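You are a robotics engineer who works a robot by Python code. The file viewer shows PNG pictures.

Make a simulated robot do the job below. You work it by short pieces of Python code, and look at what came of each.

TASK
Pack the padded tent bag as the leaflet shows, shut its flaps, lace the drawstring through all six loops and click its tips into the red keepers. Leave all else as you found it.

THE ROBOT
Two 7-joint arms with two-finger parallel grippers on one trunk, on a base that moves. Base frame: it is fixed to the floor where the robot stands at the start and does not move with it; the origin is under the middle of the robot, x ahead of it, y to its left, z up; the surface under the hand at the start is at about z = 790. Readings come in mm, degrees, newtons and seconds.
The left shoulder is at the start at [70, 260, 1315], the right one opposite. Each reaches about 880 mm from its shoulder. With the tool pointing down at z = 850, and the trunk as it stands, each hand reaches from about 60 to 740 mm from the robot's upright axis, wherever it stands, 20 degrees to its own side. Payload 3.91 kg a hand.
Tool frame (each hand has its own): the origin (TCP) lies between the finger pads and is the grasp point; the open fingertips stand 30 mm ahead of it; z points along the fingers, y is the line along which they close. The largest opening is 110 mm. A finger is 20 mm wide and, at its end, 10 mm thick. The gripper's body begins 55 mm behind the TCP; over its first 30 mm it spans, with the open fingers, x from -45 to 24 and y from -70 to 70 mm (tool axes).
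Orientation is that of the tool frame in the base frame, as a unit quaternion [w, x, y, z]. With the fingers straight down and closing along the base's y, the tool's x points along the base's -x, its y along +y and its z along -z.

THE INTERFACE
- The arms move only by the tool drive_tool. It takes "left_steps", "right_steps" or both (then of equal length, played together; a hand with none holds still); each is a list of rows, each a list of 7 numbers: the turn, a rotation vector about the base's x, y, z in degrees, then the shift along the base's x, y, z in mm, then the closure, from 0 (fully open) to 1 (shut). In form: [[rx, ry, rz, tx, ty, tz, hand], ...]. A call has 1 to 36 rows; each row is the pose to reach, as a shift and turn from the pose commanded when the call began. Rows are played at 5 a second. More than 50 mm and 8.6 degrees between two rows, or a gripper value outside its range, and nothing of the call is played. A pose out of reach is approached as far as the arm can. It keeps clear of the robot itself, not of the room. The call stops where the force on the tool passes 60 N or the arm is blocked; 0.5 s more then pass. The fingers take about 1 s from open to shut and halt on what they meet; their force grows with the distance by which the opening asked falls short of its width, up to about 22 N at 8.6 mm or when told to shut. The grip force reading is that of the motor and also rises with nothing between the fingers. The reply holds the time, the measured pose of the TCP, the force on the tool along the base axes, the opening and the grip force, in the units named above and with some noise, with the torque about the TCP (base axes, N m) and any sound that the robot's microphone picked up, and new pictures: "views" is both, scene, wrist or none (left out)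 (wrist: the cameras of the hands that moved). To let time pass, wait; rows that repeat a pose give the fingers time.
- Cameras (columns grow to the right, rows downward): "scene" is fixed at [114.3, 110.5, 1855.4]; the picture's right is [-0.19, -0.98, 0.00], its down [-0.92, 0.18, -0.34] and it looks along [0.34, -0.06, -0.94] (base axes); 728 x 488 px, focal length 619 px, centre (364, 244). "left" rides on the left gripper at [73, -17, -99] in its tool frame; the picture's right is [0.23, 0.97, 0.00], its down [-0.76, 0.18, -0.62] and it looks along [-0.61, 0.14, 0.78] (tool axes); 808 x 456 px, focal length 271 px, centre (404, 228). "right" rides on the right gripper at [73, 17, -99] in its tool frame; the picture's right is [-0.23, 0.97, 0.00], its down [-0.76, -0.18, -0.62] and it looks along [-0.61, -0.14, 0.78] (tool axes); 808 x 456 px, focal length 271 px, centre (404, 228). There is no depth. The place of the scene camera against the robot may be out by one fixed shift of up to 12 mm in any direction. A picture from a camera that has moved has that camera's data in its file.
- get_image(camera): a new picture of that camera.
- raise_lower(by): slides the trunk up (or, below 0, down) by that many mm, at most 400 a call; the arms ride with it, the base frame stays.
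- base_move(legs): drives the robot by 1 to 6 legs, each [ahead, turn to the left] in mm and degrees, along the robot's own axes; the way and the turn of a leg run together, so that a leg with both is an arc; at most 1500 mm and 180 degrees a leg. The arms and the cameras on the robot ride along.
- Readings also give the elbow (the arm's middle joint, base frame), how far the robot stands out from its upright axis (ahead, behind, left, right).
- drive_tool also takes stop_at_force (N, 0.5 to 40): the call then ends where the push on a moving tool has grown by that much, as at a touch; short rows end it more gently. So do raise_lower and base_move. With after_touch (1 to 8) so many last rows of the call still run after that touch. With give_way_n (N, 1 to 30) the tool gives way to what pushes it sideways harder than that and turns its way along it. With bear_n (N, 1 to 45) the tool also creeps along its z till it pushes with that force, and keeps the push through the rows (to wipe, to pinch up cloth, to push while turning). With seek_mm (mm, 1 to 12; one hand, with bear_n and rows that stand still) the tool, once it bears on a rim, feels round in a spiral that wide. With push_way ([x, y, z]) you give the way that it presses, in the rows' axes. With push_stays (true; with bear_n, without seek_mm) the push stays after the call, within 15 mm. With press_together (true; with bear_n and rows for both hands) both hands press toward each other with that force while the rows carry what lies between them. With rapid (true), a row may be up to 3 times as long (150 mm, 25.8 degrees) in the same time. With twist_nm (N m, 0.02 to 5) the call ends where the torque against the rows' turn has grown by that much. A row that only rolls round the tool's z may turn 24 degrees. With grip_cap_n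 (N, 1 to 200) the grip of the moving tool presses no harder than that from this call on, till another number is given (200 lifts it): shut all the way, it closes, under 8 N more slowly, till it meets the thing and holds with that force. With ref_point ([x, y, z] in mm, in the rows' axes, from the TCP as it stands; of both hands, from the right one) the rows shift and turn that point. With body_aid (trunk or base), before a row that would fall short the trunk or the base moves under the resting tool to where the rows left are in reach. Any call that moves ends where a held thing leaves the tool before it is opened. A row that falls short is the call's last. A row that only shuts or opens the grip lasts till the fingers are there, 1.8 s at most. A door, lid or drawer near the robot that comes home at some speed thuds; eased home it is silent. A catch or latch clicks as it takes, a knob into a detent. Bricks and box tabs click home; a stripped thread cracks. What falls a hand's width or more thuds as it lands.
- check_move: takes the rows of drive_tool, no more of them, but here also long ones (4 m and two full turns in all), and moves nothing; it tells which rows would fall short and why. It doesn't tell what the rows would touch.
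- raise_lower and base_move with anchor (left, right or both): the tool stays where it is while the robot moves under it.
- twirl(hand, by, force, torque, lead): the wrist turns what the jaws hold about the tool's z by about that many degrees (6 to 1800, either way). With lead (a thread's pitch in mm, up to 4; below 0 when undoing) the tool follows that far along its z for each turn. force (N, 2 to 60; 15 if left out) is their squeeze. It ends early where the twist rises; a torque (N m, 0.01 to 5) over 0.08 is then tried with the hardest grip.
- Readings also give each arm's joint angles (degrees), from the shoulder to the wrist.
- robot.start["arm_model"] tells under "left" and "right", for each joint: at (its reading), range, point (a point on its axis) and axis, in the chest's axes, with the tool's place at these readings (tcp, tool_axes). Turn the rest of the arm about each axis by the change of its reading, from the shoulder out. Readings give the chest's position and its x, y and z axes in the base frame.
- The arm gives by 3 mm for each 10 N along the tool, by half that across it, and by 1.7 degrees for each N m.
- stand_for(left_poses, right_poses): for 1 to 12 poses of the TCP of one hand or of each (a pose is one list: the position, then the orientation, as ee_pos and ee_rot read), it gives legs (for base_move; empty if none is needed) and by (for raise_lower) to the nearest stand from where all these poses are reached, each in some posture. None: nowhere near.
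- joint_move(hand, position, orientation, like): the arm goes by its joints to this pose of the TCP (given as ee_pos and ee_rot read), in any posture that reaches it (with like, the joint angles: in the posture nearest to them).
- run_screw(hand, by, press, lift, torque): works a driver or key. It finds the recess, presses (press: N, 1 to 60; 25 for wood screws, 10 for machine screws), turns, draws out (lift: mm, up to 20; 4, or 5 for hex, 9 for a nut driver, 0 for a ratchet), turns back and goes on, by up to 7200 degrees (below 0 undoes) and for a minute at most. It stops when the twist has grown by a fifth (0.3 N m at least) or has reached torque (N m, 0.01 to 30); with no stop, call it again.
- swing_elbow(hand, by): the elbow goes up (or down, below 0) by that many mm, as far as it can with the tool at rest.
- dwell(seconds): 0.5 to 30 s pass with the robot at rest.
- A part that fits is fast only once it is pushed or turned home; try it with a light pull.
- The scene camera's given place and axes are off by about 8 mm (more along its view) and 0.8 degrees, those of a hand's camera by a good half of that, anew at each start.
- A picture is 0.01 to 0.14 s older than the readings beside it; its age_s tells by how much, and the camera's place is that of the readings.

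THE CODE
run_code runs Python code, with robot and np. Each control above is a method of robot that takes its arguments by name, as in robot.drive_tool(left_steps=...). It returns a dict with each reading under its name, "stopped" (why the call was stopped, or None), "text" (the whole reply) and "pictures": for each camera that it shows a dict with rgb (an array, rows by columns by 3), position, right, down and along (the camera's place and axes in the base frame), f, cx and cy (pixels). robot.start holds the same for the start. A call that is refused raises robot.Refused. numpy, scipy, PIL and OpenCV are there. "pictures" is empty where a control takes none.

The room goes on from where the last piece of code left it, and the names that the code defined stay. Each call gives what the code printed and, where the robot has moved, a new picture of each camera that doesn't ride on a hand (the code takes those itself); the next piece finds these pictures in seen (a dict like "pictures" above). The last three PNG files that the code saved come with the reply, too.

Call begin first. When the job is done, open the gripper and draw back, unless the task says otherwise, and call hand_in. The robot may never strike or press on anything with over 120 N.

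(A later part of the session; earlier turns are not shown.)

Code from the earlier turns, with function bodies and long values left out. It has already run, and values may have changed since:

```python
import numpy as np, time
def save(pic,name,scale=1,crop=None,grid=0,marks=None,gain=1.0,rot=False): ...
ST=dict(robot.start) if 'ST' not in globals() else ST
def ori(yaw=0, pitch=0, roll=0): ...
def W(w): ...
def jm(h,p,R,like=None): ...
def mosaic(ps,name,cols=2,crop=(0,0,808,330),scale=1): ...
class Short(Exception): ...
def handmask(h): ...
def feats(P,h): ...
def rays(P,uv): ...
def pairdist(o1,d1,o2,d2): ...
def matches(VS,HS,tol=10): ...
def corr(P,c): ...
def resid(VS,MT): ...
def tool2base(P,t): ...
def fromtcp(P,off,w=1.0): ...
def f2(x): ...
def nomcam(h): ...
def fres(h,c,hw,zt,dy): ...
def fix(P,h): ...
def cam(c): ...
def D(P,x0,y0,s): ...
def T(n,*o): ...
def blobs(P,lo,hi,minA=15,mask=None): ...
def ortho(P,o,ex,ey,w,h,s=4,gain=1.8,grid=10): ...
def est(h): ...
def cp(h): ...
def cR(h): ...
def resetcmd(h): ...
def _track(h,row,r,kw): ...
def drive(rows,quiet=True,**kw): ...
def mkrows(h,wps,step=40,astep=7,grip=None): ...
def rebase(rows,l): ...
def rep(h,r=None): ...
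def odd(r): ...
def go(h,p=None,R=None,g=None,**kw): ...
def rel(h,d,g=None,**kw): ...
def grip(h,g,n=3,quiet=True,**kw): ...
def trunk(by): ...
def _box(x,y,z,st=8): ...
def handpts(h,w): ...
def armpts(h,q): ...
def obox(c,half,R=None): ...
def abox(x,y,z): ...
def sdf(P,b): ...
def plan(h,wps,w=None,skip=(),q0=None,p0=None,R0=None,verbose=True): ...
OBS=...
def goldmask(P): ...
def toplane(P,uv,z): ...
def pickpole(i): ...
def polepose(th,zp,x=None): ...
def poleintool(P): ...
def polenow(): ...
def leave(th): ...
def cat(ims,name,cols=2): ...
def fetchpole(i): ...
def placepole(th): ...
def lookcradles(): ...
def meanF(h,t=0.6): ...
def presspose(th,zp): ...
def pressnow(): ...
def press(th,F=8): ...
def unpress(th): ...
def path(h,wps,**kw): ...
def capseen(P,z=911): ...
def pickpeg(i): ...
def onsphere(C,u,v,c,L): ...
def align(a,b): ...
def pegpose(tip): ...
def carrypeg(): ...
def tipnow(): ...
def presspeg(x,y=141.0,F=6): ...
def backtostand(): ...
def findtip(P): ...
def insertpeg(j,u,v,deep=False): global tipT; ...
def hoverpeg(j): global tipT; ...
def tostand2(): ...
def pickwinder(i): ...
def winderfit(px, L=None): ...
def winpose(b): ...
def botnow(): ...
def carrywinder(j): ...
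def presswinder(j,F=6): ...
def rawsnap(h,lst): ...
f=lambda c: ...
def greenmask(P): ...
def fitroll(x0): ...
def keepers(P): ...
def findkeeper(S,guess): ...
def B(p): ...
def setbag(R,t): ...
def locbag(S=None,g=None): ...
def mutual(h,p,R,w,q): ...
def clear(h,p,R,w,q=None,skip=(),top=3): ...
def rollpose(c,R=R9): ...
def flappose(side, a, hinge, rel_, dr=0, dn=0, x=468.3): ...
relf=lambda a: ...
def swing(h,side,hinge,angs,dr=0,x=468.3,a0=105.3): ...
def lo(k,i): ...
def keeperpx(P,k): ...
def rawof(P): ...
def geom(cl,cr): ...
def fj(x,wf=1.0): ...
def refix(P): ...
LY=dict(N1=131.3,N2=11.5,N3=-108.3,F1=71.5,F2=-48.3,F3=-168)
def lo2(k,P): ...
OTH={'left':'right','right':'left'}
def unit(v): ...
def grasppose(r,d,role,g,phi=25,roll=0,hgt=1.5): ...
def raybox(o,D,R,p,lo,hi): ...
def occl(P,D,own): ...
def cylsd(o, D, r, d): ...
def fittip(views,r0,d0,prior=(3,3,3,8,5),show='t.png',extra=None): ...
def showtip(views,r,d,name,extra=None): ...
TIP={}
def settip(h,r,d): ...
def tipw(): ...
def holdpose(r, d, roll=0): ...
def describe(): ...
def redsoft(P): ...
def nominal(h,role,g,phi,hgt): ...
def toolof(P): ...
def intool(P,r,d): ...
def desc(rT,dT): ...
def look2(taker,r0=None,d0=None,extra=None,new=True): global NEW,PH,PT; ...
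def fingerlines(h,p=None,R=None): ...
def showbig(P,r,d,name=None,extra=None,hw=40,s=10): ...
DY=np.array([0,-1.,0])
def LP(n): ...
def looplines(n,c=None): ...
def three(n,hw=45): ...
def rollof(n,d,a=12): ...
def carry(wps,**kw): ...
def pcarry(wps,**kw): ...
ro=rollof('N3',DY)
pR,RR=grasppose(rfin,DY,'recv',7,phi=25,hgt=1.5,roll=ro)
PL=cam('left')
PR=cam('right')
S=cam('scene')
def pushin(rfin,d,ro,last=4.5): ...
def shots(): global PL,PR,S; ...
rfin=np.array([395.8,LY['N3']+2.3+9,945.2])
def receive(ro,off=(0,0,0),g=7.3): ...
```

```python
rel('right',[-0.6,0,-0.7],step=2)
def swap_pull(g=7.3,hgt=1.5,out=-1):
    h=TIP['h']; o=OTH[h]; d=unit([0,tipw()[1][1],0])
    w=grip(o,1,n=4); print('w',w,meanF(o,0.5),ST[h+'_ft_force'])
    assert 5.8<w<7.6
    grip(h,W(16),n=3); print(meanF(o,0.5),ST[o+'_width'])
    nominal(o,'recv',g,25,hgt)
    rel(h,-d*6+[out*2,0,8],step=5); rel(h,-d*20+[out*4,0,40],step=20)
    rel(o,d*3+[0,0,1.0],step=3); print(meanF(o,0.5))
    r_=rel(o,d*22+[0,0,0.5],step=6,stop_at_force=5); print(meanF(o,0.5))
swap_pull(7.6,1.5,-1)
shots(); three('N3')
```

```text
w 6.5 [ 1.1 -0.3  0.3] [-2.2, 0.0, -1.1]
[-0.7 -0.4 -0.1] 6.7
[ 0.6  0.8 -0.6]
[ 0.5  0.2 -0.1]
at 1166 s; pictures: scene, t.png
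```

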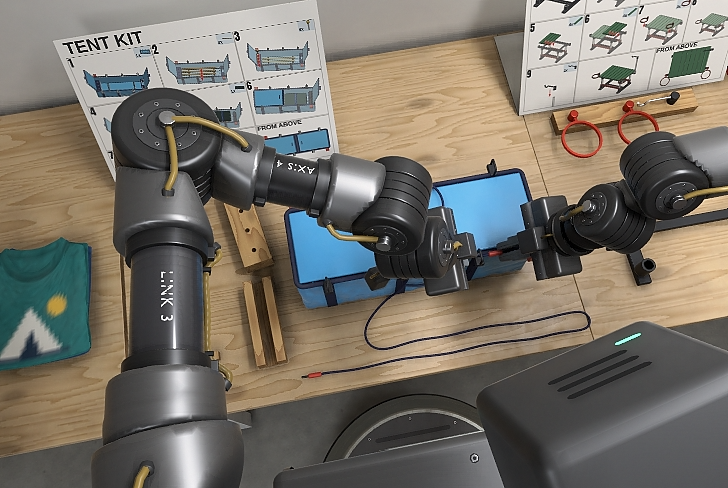

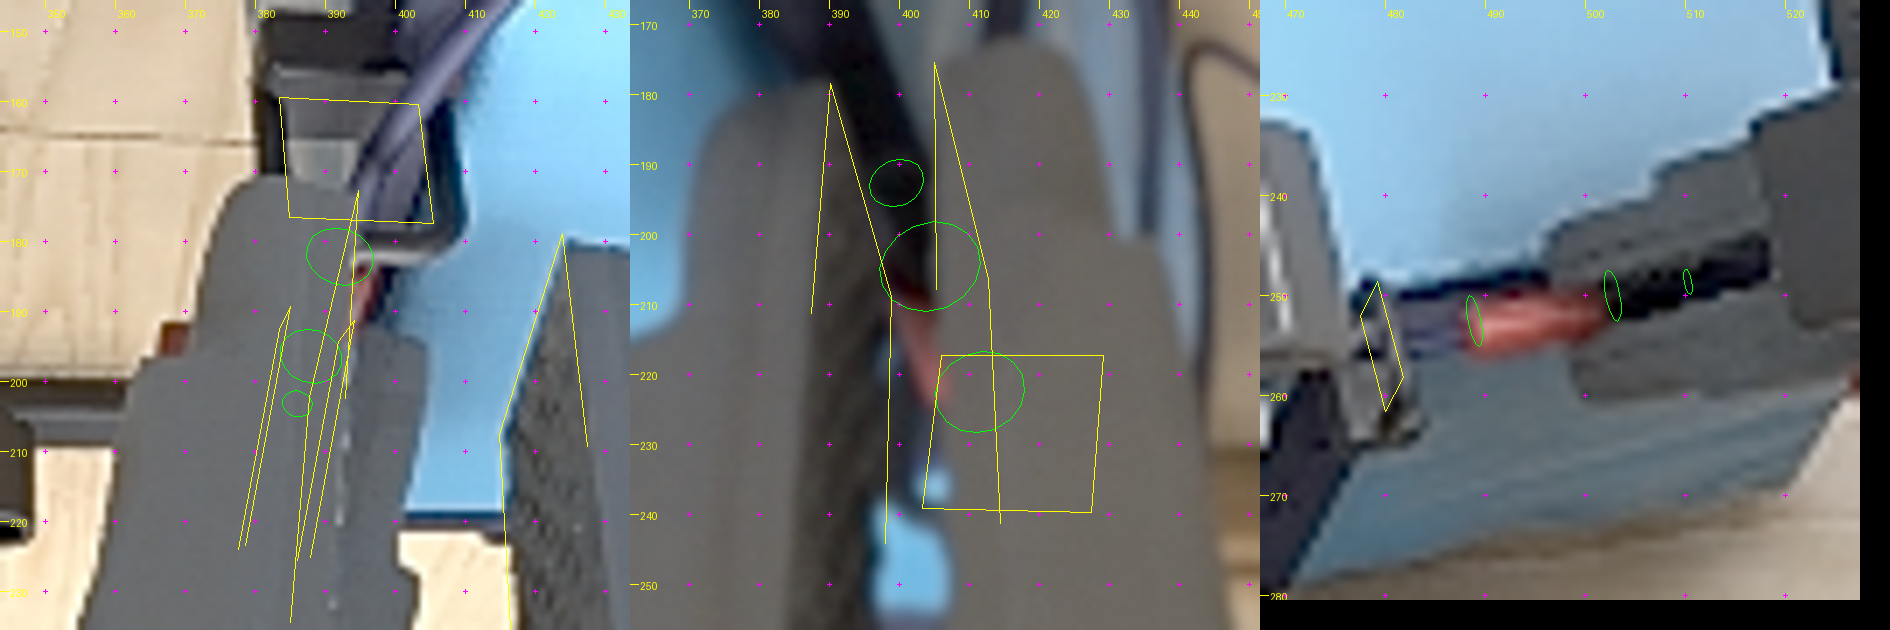

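```python
def handback1(n,d,ro,dx=0):
    h=TIP['h']; o=OTH[h]; d=np.array(d,float); c=LP(n)
    W_=[(c+d*37+[0,0,12],d,ro),(c+d*64+[dx,0,35],d,ro),(c+d*56+[dx,0,35],d,ro)]
    pcarry(W_)
    r_=carry(W_[:2],step=8,stop_at_force=5); print(meanF(h,0.5))
    if r_['stopped']: return
    carry(W_[2:],step=8)
    r,dd=tipw(); global pH,RH
    pH,RH=grasppose(r,dd,'push',9,phi=25,roll=ro,hgt=1.5)
    plan(o,[(pH-d*25+[0,0,20],RH),(pH-d*10+[0,0,5],RH),(pH,RH)],w=20)
    path(o,[(pH-d*25+[0,0,20],RH,W(20)),(pH-d*12+[0,0,4],RH)],step=15)
    shots(); print(tipw()); three(None)
handback1('N3',DY,4,3)
```

```text
[ 394. -181.  976.] ikerr 0.0 [  82   46 -113  125  -42  -17   67] [(13.0, 'finger', 'keepR'), (13.0, 'finger', 'lidR'), (13.7, 'finger', 'wallN')]
[ 397. -208.  999.] ikerr 0.0 [  85   50 -113  127  -44  -13   66] [(33.1, 'finger', 'keepR'), (35.7, 'finger', 'lidR'), (36.4, 'finger', 'wallN')]
[ 397. -200.  999.] ikerr 0.1 [  85   49 -113  127  -44  -14   67] [(33.1, 'finger', 'keepR'), (35.7, 'finger', 'lidR'), (36.4, 'finger', 'wallN')]
[-0.7 -0.2 -0.2]
[ 396. -127. 1019.] ikerr 0.0 [  84   -4 -104  103  -54  -18  100] [(30.6, 'finger', 'N3'), (54.5, 'finger', 'N3b'), (54.5, 'finger', 'lidR')]
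[ 396. -142. 1004.] ikerr 0.0 [  83   -6 -105   99  -53  -18   98] [(16.2, 'hand', 'other'), (38.6, 'finger', 'N3'), (40.6, 'finger', 'lidR')]
[ 396. -152.  999.] ikerr 0.1 [  82   -7 -105   97  -52  -18   97] [(5.6, 'hand', 'other'), (35.6, 'finger', 'lidR'), (36.6, 'finger', 'wallN')]
(array([ 397.87311769, -164.32138845,  977.80832294]), array([-0.00029175, -0.99999993, -0.00025458]))
at 1173 s; pictures: scene, t.png
```

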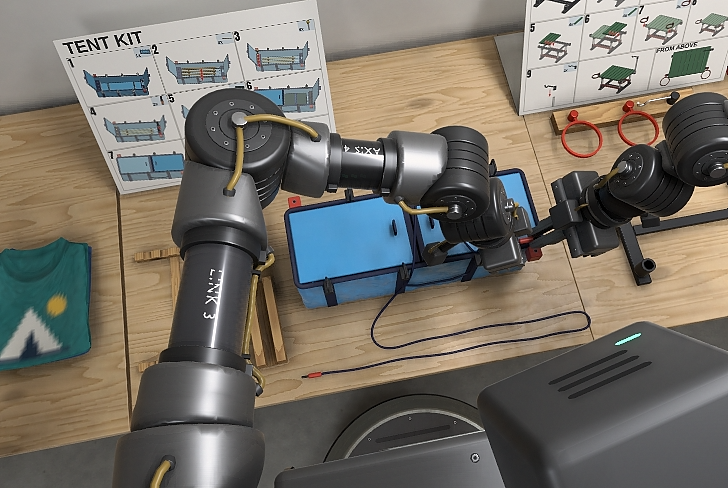

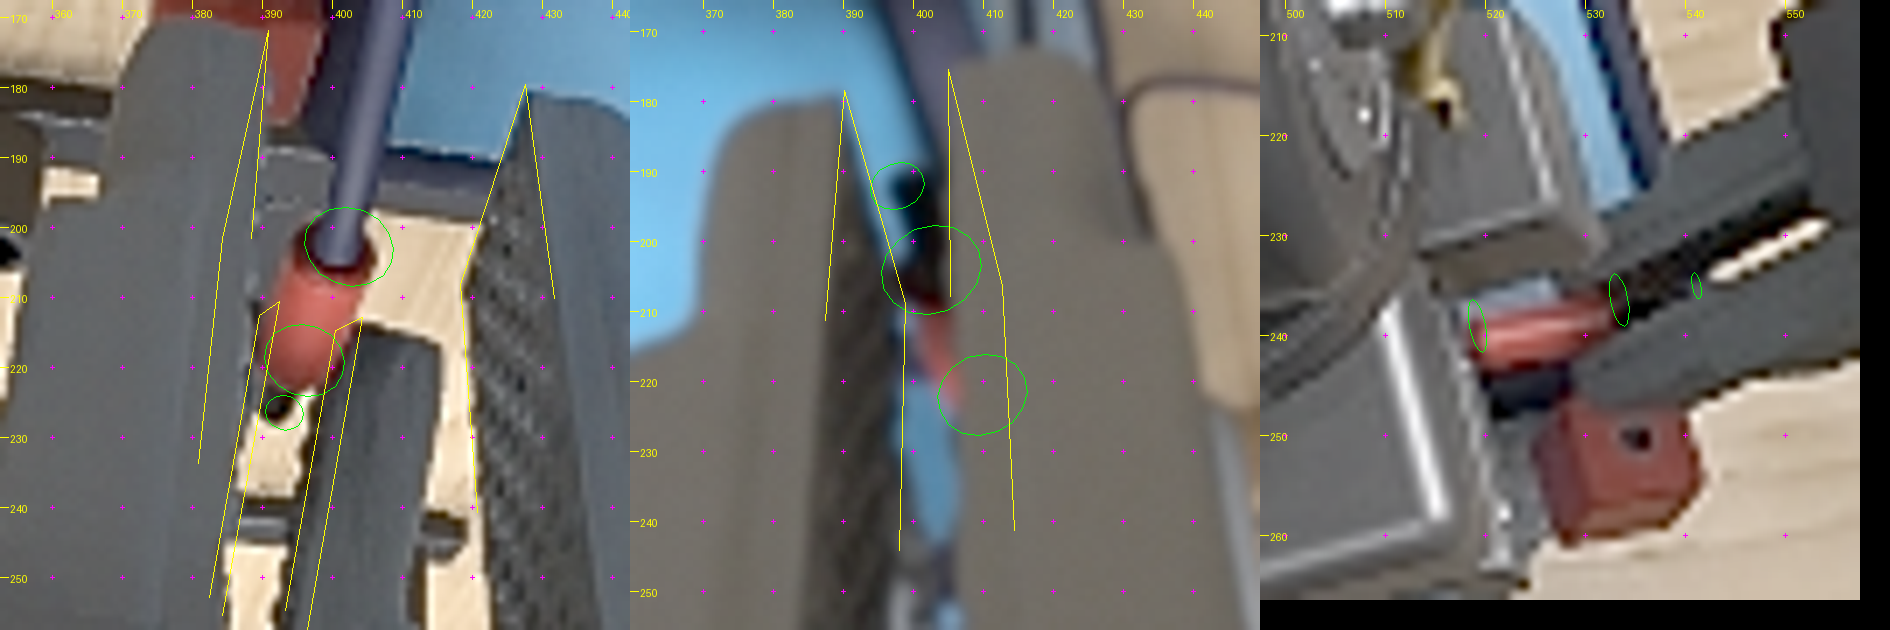

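```python
def handback2(off=(0,0,0),g=9,hgt=1.5):
    h=TIP['h']; o=OTH[h]; d=unit([0,tipw()[1][1],0])
    go(o,pH+np.array(off,float),RH,step=4); print(meanF(o,0.5))
    w=grip(o,1,n=4); print(w,meanF(o,0.5),ST[h+'_ft_force'])
    assert 5.8<w<7.6
    grip(h,W(20),n=3); nominal(o,'push',g,25,hgt)
    rel(h,d*15+[0,0,6],step=8)
    shots(); print(tipw()); three(None)
handback2((-0.7,0.5,0))
ro=rollof('F3',DY); rfin=np.array([541.3,LY['F3']+2.3+9,945.3])
pR,RR=grasppose(rfin,DY,'recv',7,phi=25,hgt=1.5,roll=ro)
plan('right',[(cp('right')+[15,-25,25],cR('right')),(pR+[0,-55,55],RR),(pR+[0,-20,5],RR),(pR,RR)],w=20)
pcarry([((440,-160,980),DY,0),((520,-150,980),DY,ro),((572,-135,980),DY,ro),((550,-128,970),DY,ro),(rfin+[0,33,14],DY,ro),(rfin+[0,32,0],DY,ro),(rfin,DY,ro)])
```

```text
[-0.6  0.3  0.2]
6.6 [0.5 0.  0. ] [-1.4, -0.6, 0.1]
(array([ 397.26622776, -163.8482037 ,  977.80841482]), array([-0.0008471 , -0.99999964,  0.00006238]))
[ 412. -241. 1030.] ikerr 0.0 [  91   56 -113  126  -47   -6   64] [(54.2, 'hand', 'other'), (70.0, 'finger', 'keepR'), (71.5, 'finger', 'wallR')]
[ 546. -248. 1021.] ikerr 0.0 [  92   36 -115   82  -55   30   53] [(54.8, 'hand', 'other'), (70.9, 'finger', 'keepR'), (71.0, 'finger', 'wallR')]
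[ 546. -213.  971.] ikerr 0.0 [  86   32 -115   79  -51   27   54] [(10.7, 'finger', 'wallR'), (11.2, 'finger', 'lidR'), (11.2, 'finger', 'wallF')]
[ 546. -193.  966.] ikerr 0.0 [  85   30 -114   78  -50   26   56] [(1.2, 'finger', 'F3'), (5.0, 'finger', 'lidR'), (5.6, 'finger', 'wallF')]
[ 440. -147. 1001.] ikerr 0.0 [  83   -6 -105   88  -51   -7   91] [(23.7, 'hand', 'other'), (35.6, 'finger', 'lidR'), (36.5, 'finger', 'wallN')]
[ 524. -137. 1001.] ikerr 0.1 [  84  -10 -107   57  -52   22   76] [(22.0, 'finger', 'F3'), (34.6, 'finger', 'lidR'), (35.4, 'finger', 'wallF')]
[ 576. -122. 1001.] ikerr 0.3 [  84  -16 -116   37  -52   37   69] [(26.1, 'finger', 'F3'), (39.8, 'finger', 'wallF'), (39.9, 'finger', 'lidR')]
[ 554. -115.  991.] ikerr 0.3 [  83  -11 -109   48  -54   27   69] [(30.7, 'finger', 'F3'), (30.9, 'finger', 'wallF'), (31.0, 'finger', 'lidR')]
[ 546. -111.  980.] ikerr 0.0 [  82   -9 -108   51  -53   25   70] [(18.6, 'finger', 'wallF'), (18.7, 'finger', 'lidR'), (31.8, 'finger', 'F3')]
[ 546. -112.  966.] ikerr 0.3 [  80  -10 -109   49  -53   25   69] [(5.3, 'finger', 'wallF'), (5.4, 'finger', 'lidR'), (29.0, 'finger', 'F3b')]
[ 546. -144.  966.] ikerr 0.1 [  80  -17 -112   39  -52   29   68] [(-1.3, 'finger', 'F3'), (5.3, 'finger', 'wallF'), (5.4, 'finger', 'lidR')]
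at 1178 s; pictures: scene, t.png
```

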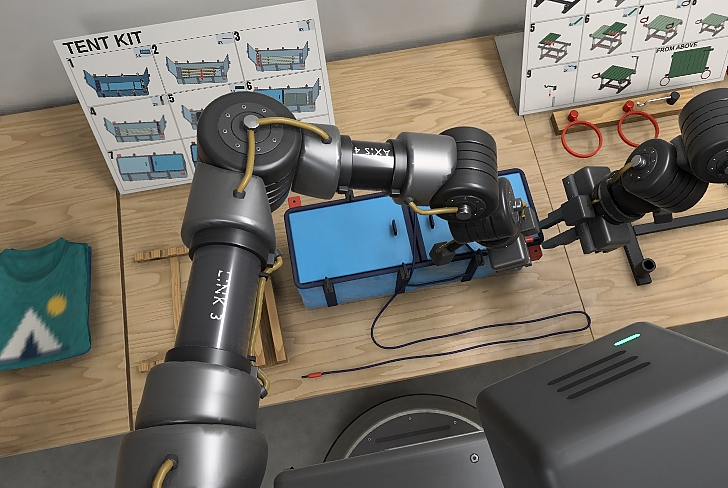

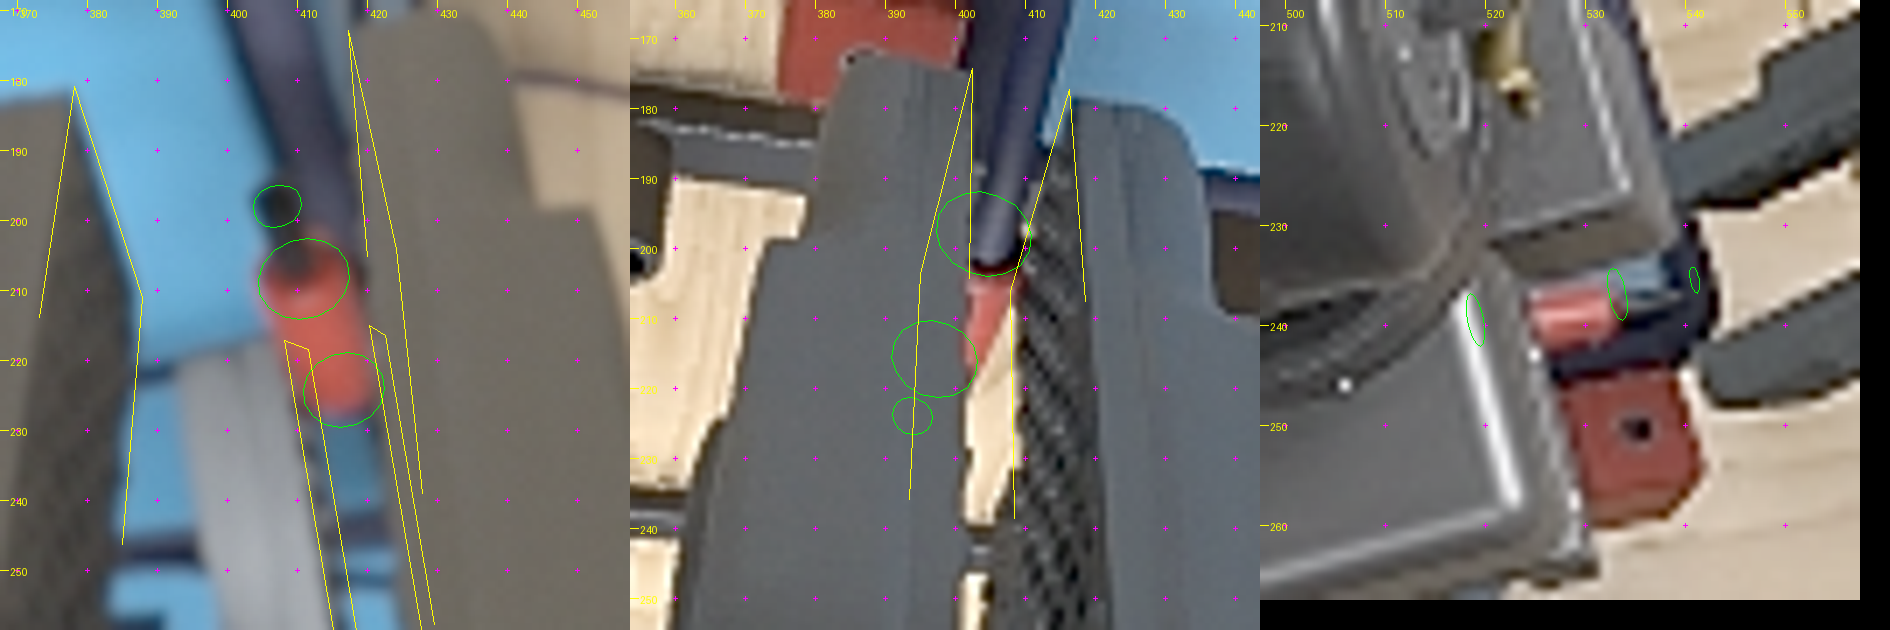

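```python
path('right',[(cp('right')+[15,-25,25],cR('right')),(pR+[0,-55,55],RR)],step=25)
r_=carry([((440,-160,985),DY,0),((520,-150,1000),DY,ro),((555,-135,1025),DY,ro)],step=12,stop_at_force=5); print(meanF('left',0.5))
assert not r_['stopped']
carry([((545,-126,975),DY,ro),(rfin+[0,33,14],DY,ro),(rfin+[0,32,3],DY,ro)],step=10,stop_at_force=5)
go('right',pR+[0,-20,5],RR,step=15)
print(meanF('left',0.5))
shots(); print(tipw()); three('F3',hw=50)
cat([save(PL,None,1,gain=1.3),save(PR,None,1,gain=1.3)],'a.png',2)
```

```text
[-1.2  0.5  0. ]
[ 0.   0.8 -0.5]
(array([ 541.26543174, -124.73652048,  948.33010579]), array([-0.00035333, -0.99999993, -0.00010372]))
at 1194 s; pictures: scene, t.png, a.png
```

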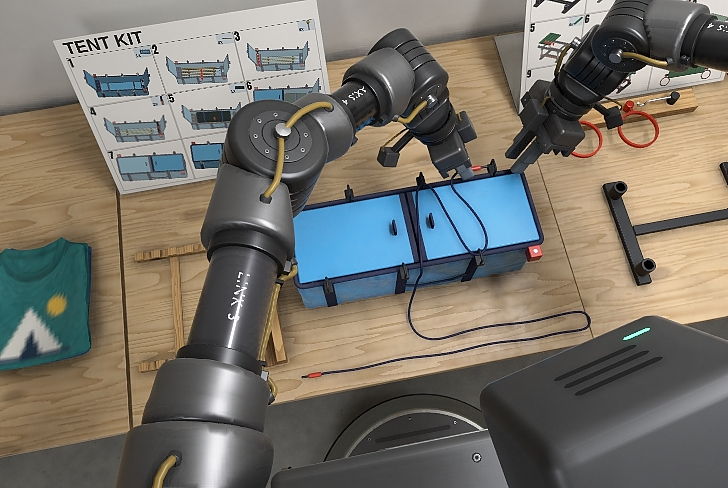

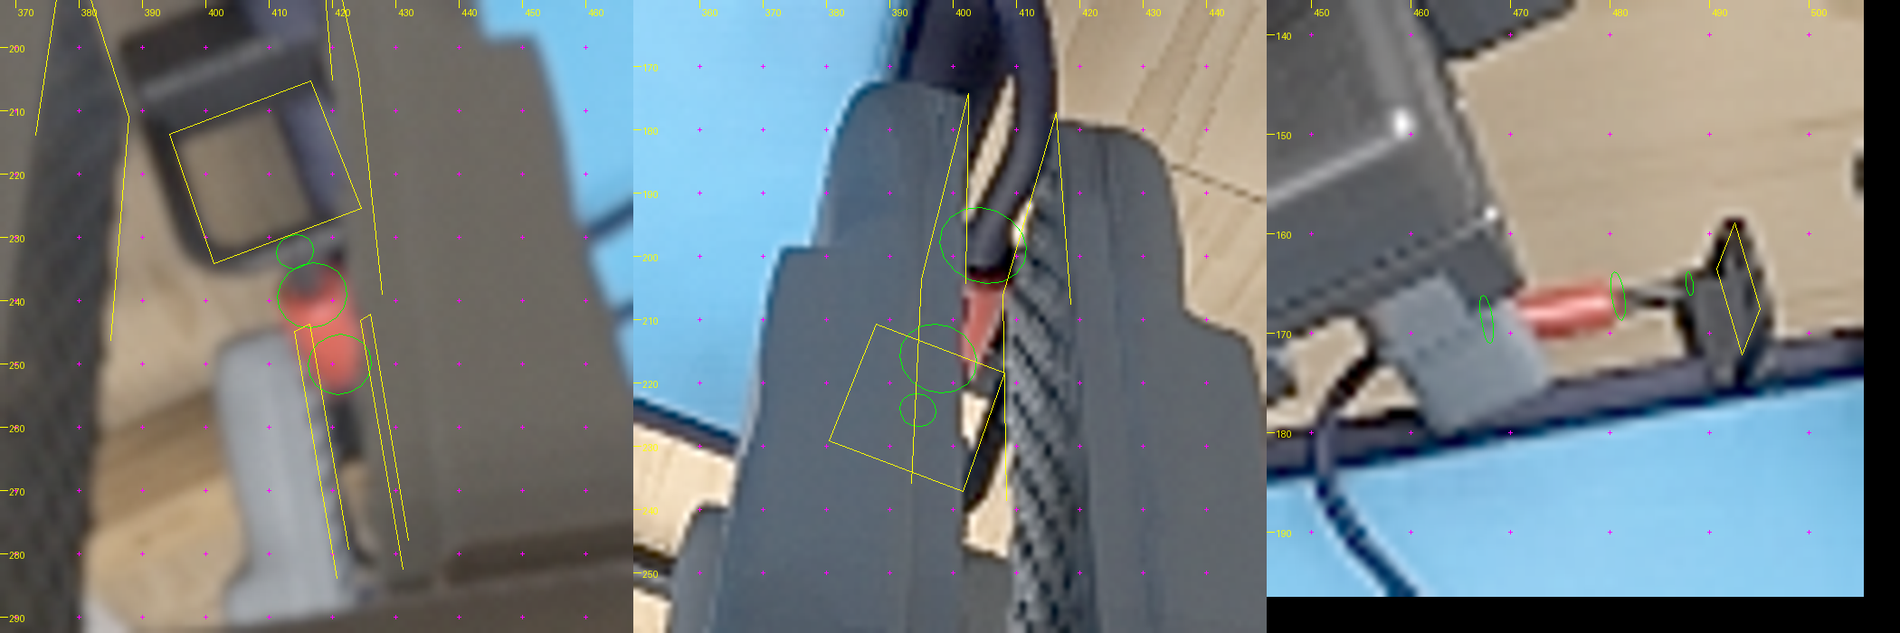

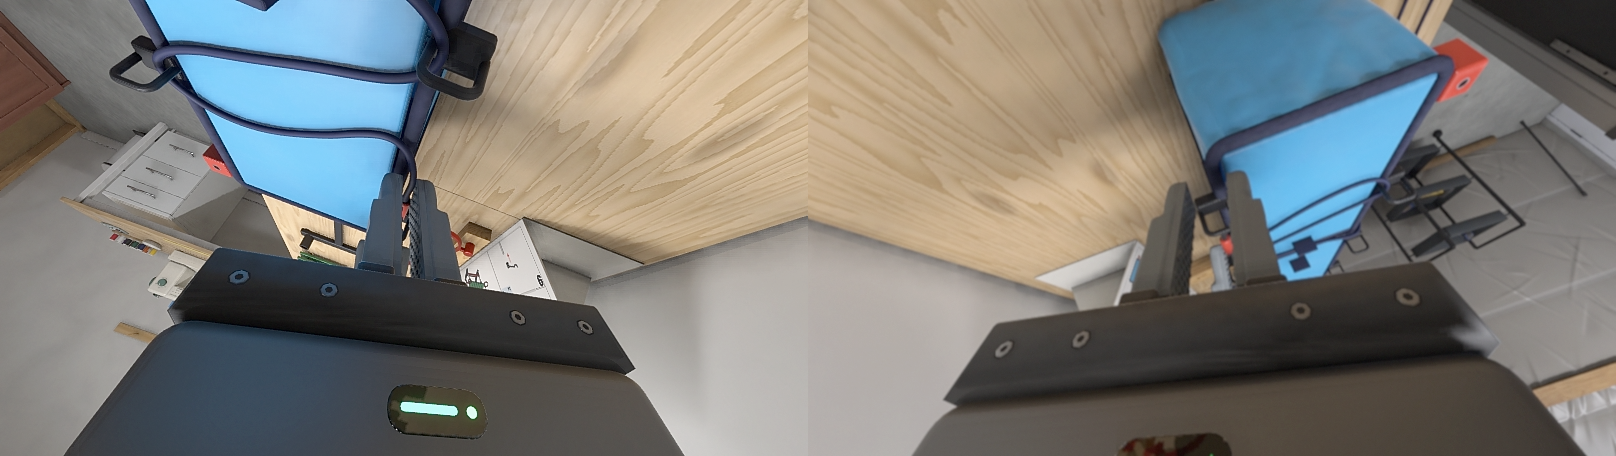

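```python
rfin=np.array([541.8,LY['F3']+2.0+9,945.0])
ok=pushin(rfin,DY,ro)
if ok: rd=receive(ro,(-0.6,0.3,-0.4))
shots(); three('F3')
```

```text
[ 541.7 -154.   945.1] [ 0.5  0.  -0.6]
[ 541.8 -155.7  945.3] [-0.7  0.3 -0.2]
[ 541.7 -157.1  945.4] [-0.3  0.7  0.1]
[ 0.  -0.7 -0.5]
[-0.2 -0.4 -0.2]
[ 0.7 -0.4  0.2]
{'role': 'recv', 'grip': 7.2, 'hgt': 1.6, 'phi': 25.0, 'yoff': -0.0, 'yaw': 0.0}
at 1205 s; pictures: scene, t.png
```

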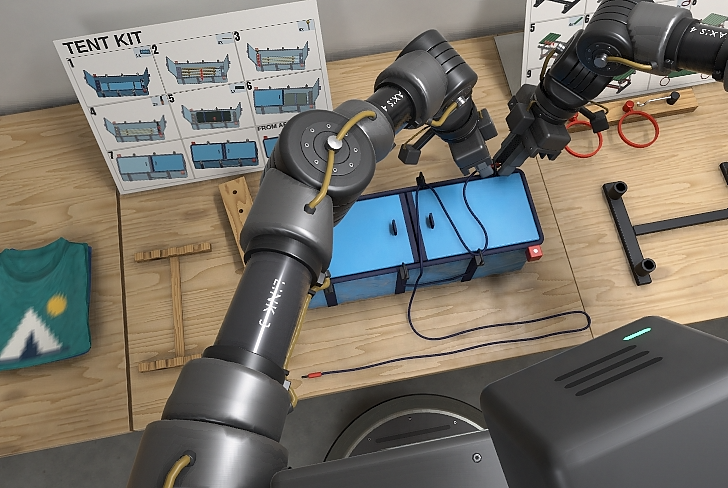

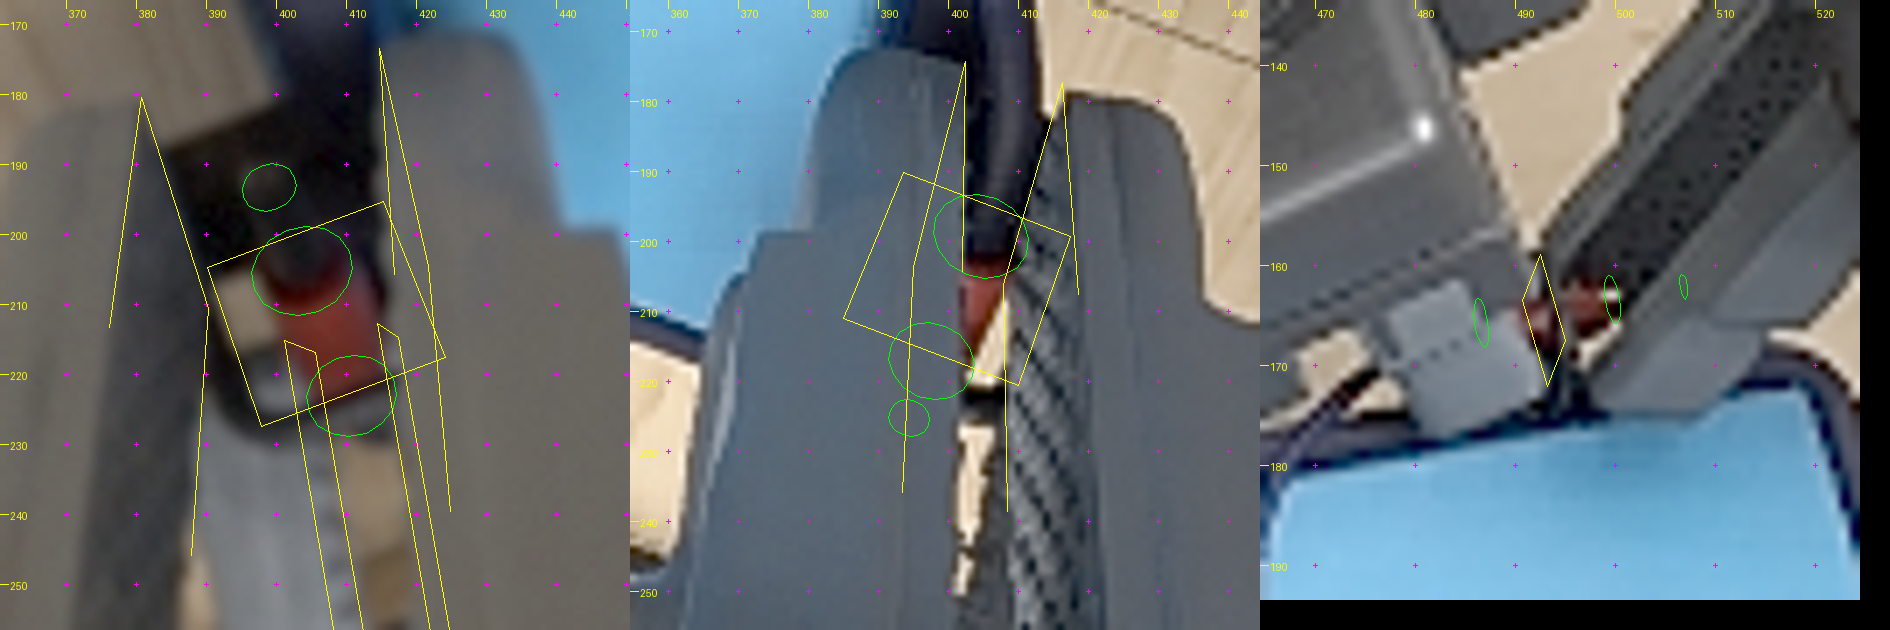

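```python
swap_pull(7.2,1.5,1)
shots(); three('F3')
```

```text
w 7.0 [ 0.9  0.4 -0.1] [-1.0, -0.2, -0.7]
[ 0.1 -0.7 -0.3] 7.0
[ 0.   0.  -0.8]
[-0.9  0.5  0.2]
at 1213 s; pictures: scene, t.png
```

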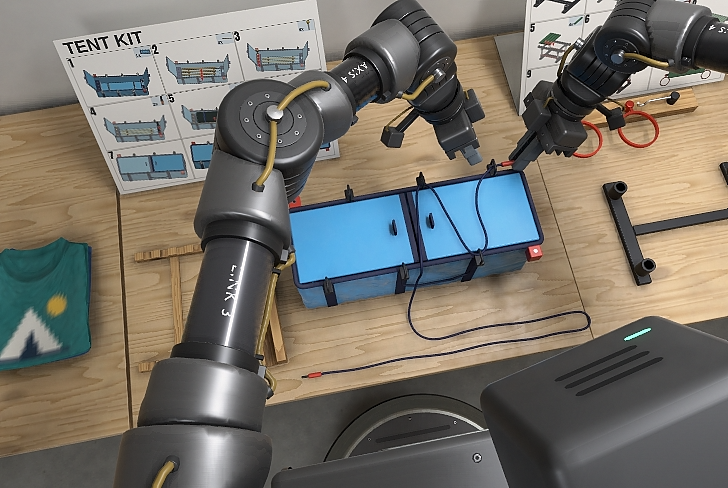

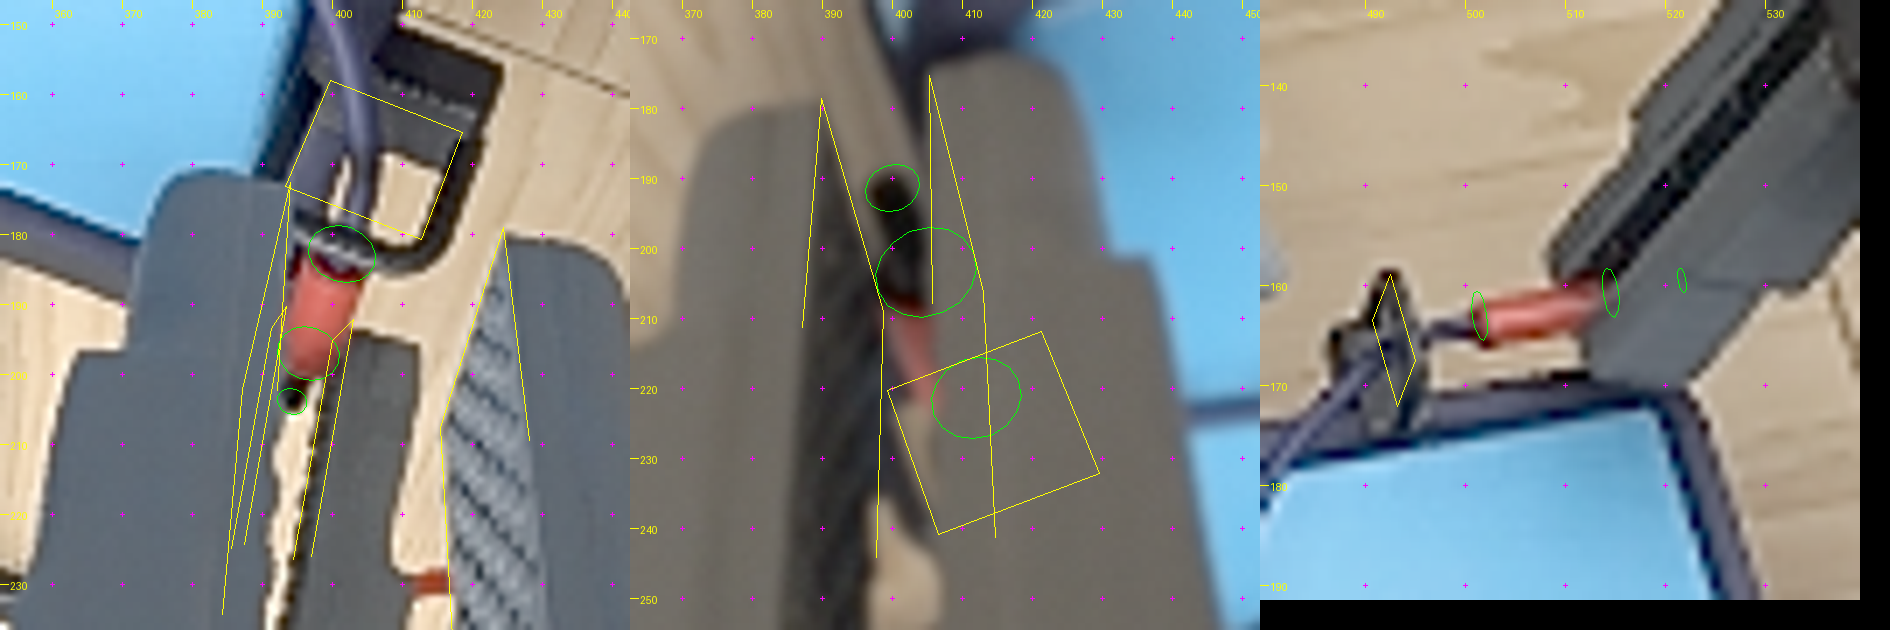

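```python
print(OBS['kit'][:2],OBS['leaf2'][:2])
def dirp(yaw,down): return np.array([np.cos(np.radians(yaw))*np.cos(np.radians(down)),np.sin(np.radians(yaw))*np.cos(np.radians(down)),-np.sin(np.radians(down))])
dB=dirp(-90,-11)
WB=[((541,-215,955),DY,ro),((530,-300,985),DY,0),((510,-365,1000),DY,0),((510,-330,900),dB,0),((510,-315,830),dB,0),((510,-305,796),dB,0)]
pcarry(WB)
plan('left',[((470,20,1080),ori(-90,25))])
```

```text
(array([ 505. , -535. ,  820.5]), array([175. , 165. ,  29.5])) (array([ 730., -500.,  921.]), array([  3., 215., 152.]))
[ 545. -252.  976.] ikerr 0.0 [  84   35 -113   76  -54   28   48] [(31.2, 'finger', 'wallR'), (32.6, 'finger', 'wallF'), (34.1, 'finger', 'lidR')]
[ 530. -337. 1006.] ikerr 0.0 [  88   51 -113   90  -50   19   41] [(51.9, 'finger', 'wallR'), (53.5, 'finger', 'wallF'), (55.0, 'finger', 'lidR')]
[ 510. -402. 1021.] ikerr 0.0 [  92   58 -115   89  -53   23   33] [(131.0, 'finger', 'kit'), (139.8, 'finger', 'wallR'), (141.7, 'finger', 'wallF')]
[ 510. -362.  928.] ikerr 0.0 [  83   48 -117   88  -48    7   40] [(46.9, 'finger', 'kit'), (105.5, 'finger', 'table'), (125.6, 'body', 'kit')]
[ 510. -347.  858.] ikerr 0.0 [  74   43 -118   79  -41    7   38] [(14.6, 'finger', 'kit'), (35.5, 'finger', 'table'), (55.6, 'body', 'kit')]
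[ 510. -337.  824.] ikerr 0.0 [  70   39 -118   73  -38    7   37] [(1.5, 'finger', 'table'), (16.0, 'finger', 'kit'), (21.6, 'body', 'kit')]
[ 470.   20. 1080.] ikerr 0.1 [ 89  20 -99 109 -57  -2  87] [(55.2, 'finger', 'F2'), (65.9, 'finger', 'tabR'), (73.0, 'finger', 'lidR')]
at 1213 s; pictures: none, as the robot has not moved
```

```python
go('left',(470,20,1080),ori(-90,25),step=30)
r_=carry([((541,-215,955),DY,ro),((535,-300,975),DY,0),((530,-385,985),DY,0)],step=12,stop_at_force=5); print(meanF('right',0.5))
assert not r_['stopped']
WB=[((525,-320,900),dB,0),((525,-295,830),dB,0),((525,-292,803),dB,0)]
pcarry(WB)
carry(WB,step=15,stop_at_force=6)
shots(); three(None); print(tipw())
cat([save(PL,None,1,gain=1.3),save(PR,None,1,gain=1.3)],'a.png',2)
```

```text
right pos [ 530.2 -393.2 1002.7] z [-0.01  0.42 -0.91] F [0.2, 0.4, 0.1] w 7.0 q [  87   54 -113   82  -52   24   32]
   > stopped in row 18 (right hand): the force on the tool changed by as much as was asked; the commanded pose now lies on the row's line, as far along as the tool got
[ 0.5 -0.6 -0.4]
Traceback (most recent call last):
  File "code140", line 3, in <module>
    assert not r_['stopped']
           ^^^^^^^^^^^^^^^^^
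AssertionError
at 1224 s; pictures: scene
```

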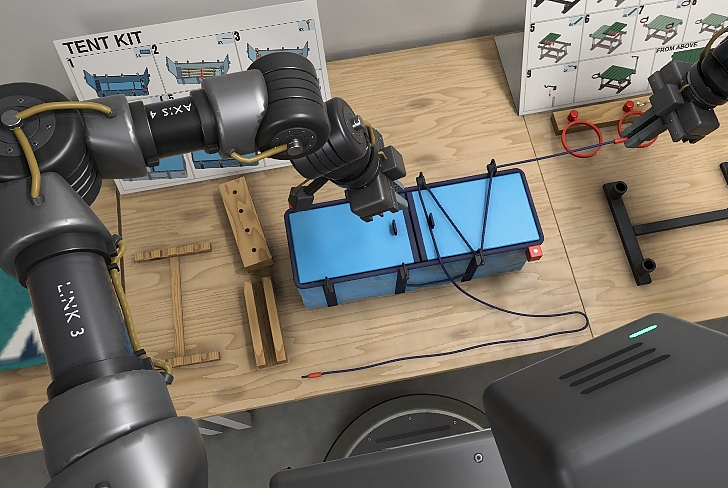

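```python
shots(); print(tipw())
save(PL,'a.png',2,gain=1.3); save(S,'s.png',4,(380,130,680,360)); three(None)
```

```text
(array([ 529.99262036, -356.72283176,  981.12858004]), array([ 0.00261309, -0.99999216,  0.00297624]))
at 1224 s; pictures: a.png, s.png, t.png
```

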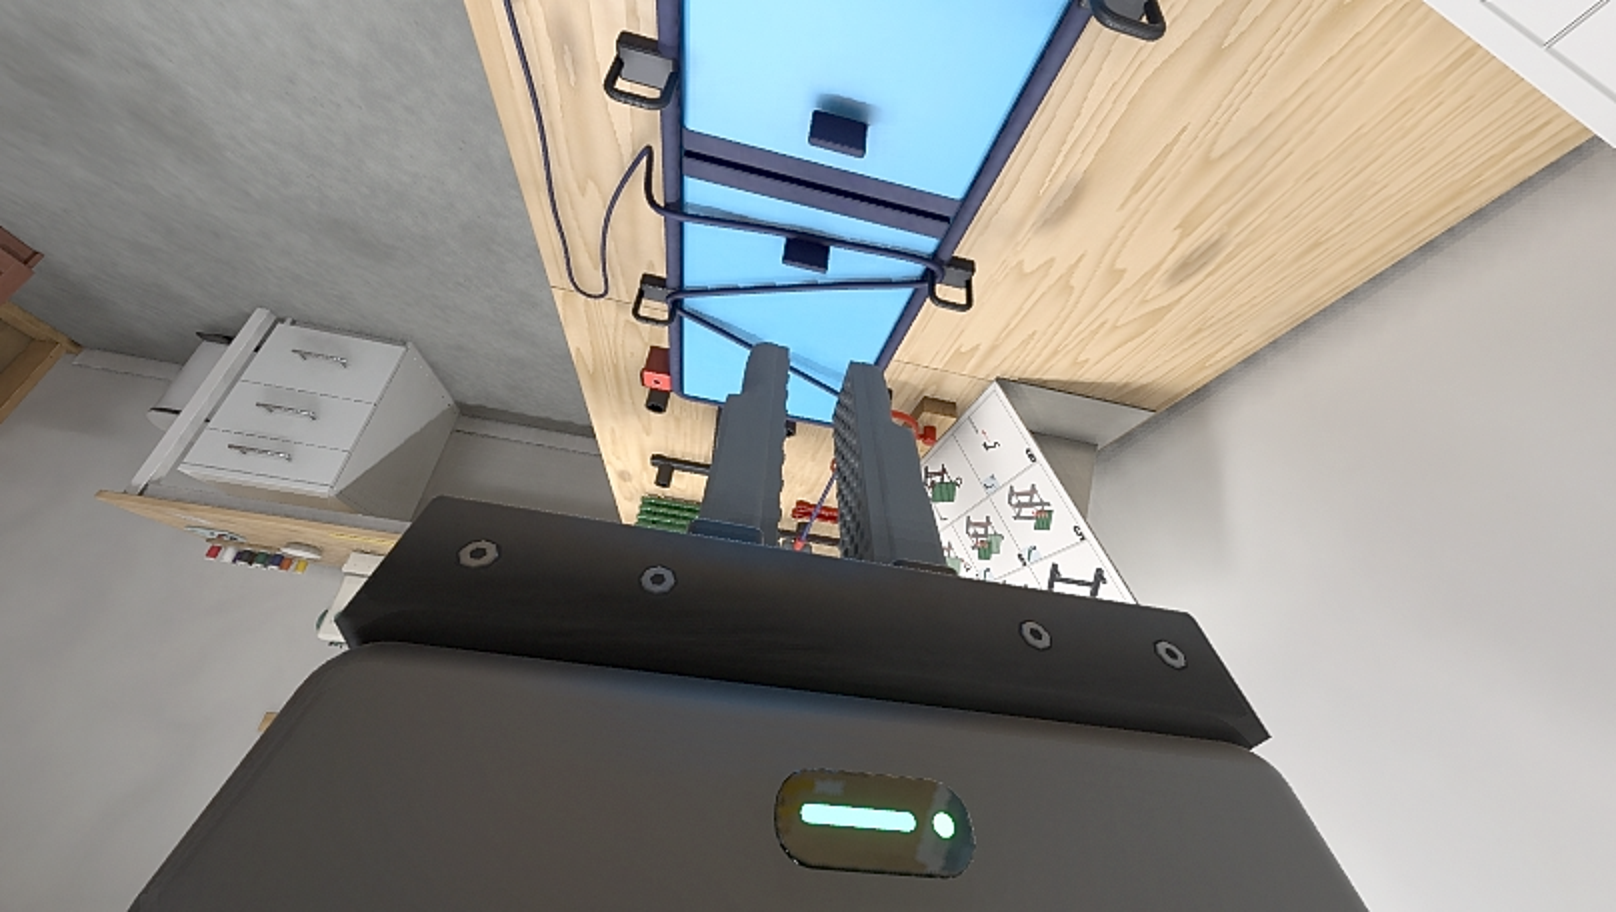

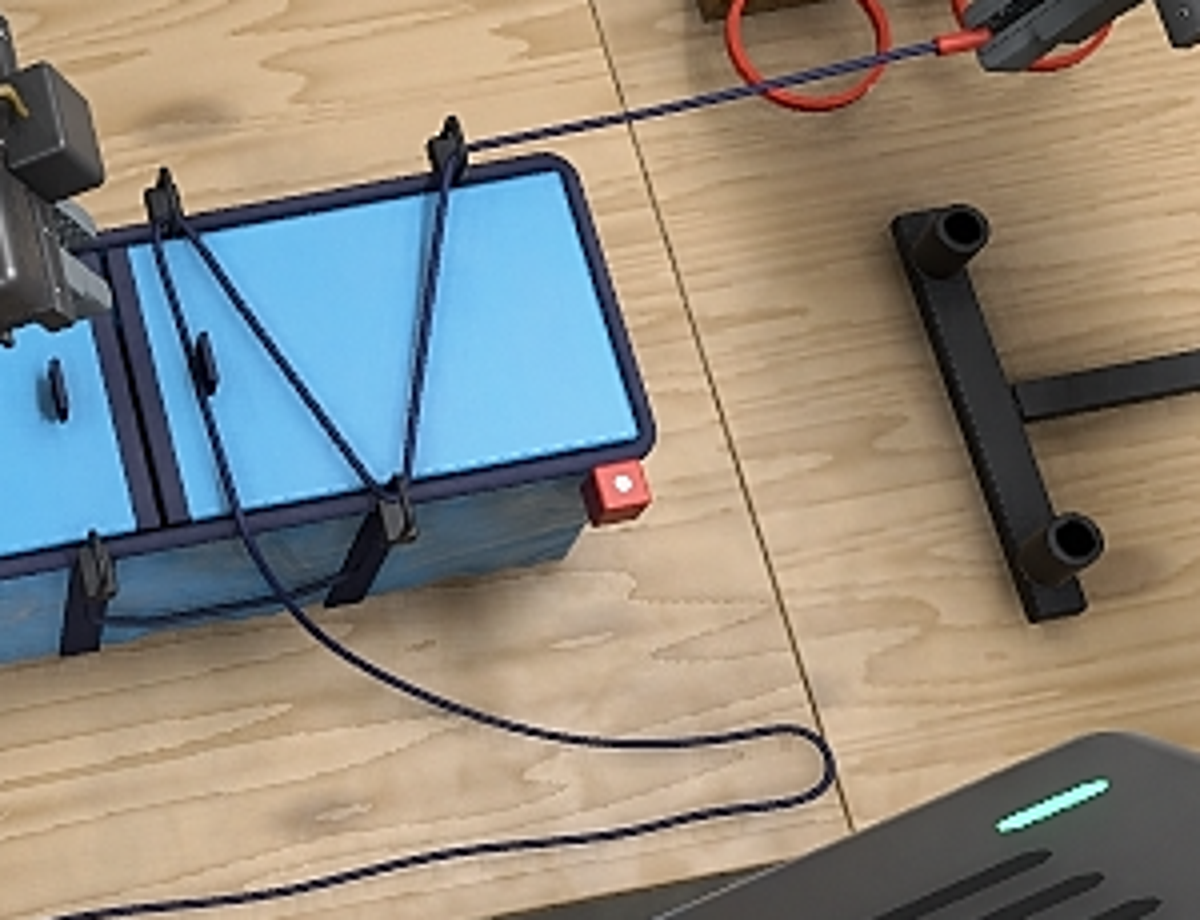

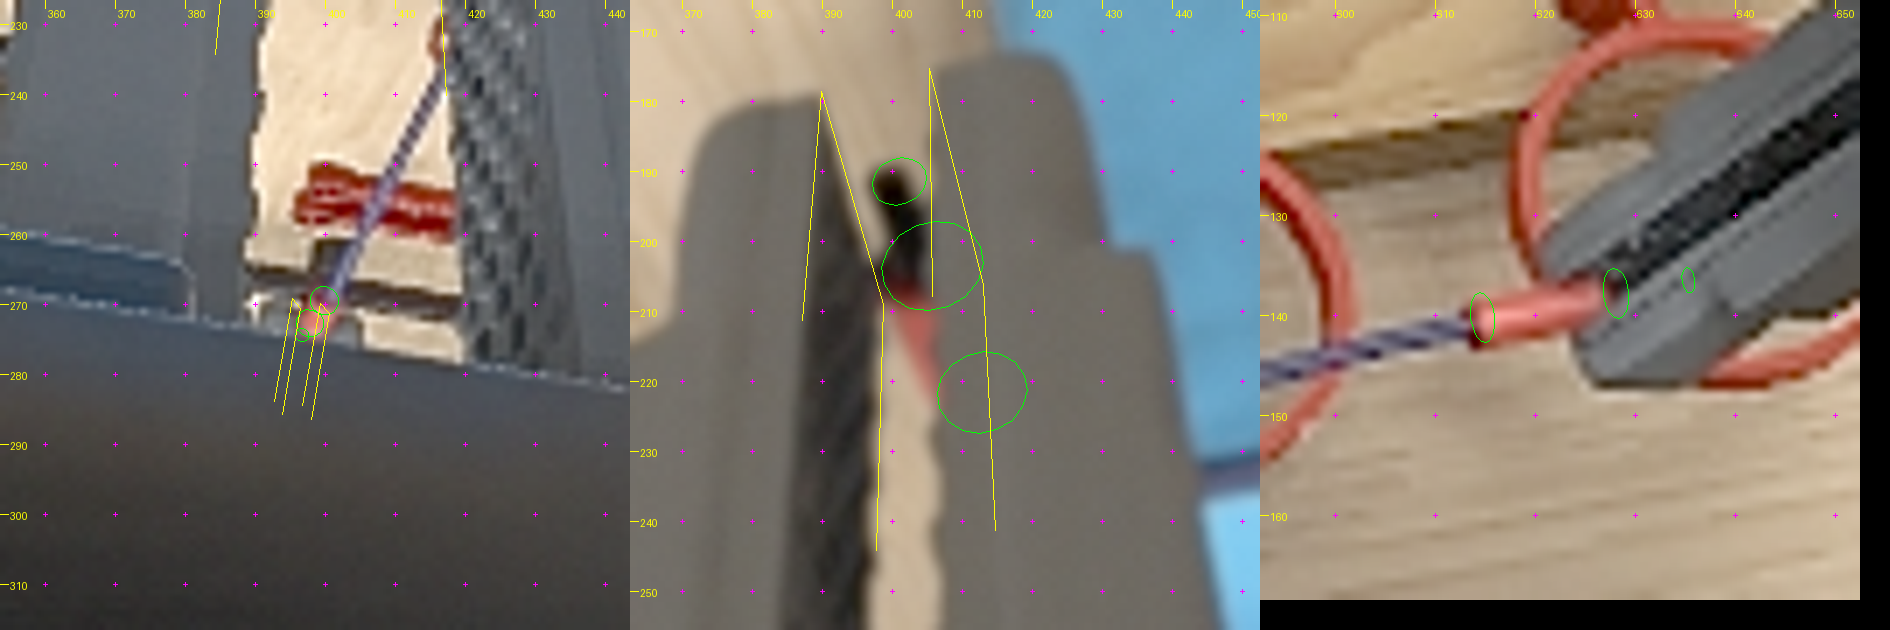

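```python
for i in range(6):
    r_=rel('right',[0,-5,0.5],step=2.5); print(ST['right_ft_force'],end=' ')
    if np.linalg.norm(ST['right_ft_force'])>5: break
print(tipw())
WB=[((528,-330,930),dB,0),((525,-295,830),dB,0),((525,-290,803),dB,0)]
pcarry(WB)
carry(WB,step=15,stop_at_force=6)
shots(); three(None); print(tipw())
cat([save(PL,None,1,gain=1.3),save(PR,None,1,gain=1.3)],'a.png',2)
```

```text
[-0.8, 3.3, -1.1] [0.2, 2.9, -0.9] [0.3, 5.6, -0.9] (array([ 531.06183569, -369.714166  ,  982.99920242]), array([ 0.00173857, -0.99999795,  0.00103685]))
[ 528. -362.  958.] ikerr 0.0 [  84   48 -115   85  -52   10   39] [(76.7, 'finger', 'kit'), (135.5, 'finger', 'table'), (136.3, 'finger', 'wallR')]
[ 525. -327.  858.] ikerr 0.0 [  72   39 -116   74  -43    7   37] [(31.5, 'finger', 'kit'), (75.5, 'finger', 'table'), (95.6, 'body', 'kit')]
[ 525. -322.  831.] ikerr 0.0 [  69   36 -116   69  -40    8   36] [(8.5, 'finger', 'table'), (30.9, 'body', 'kit'), (32.3, 'finger', 'kit')]
(array([ 525.18269949, -290.47981293,  802.93808327]), array([ 0.00089117, -0.98146649,  0.19163175]))
at 1238 s; pictures: scene, t.png, a.png
```

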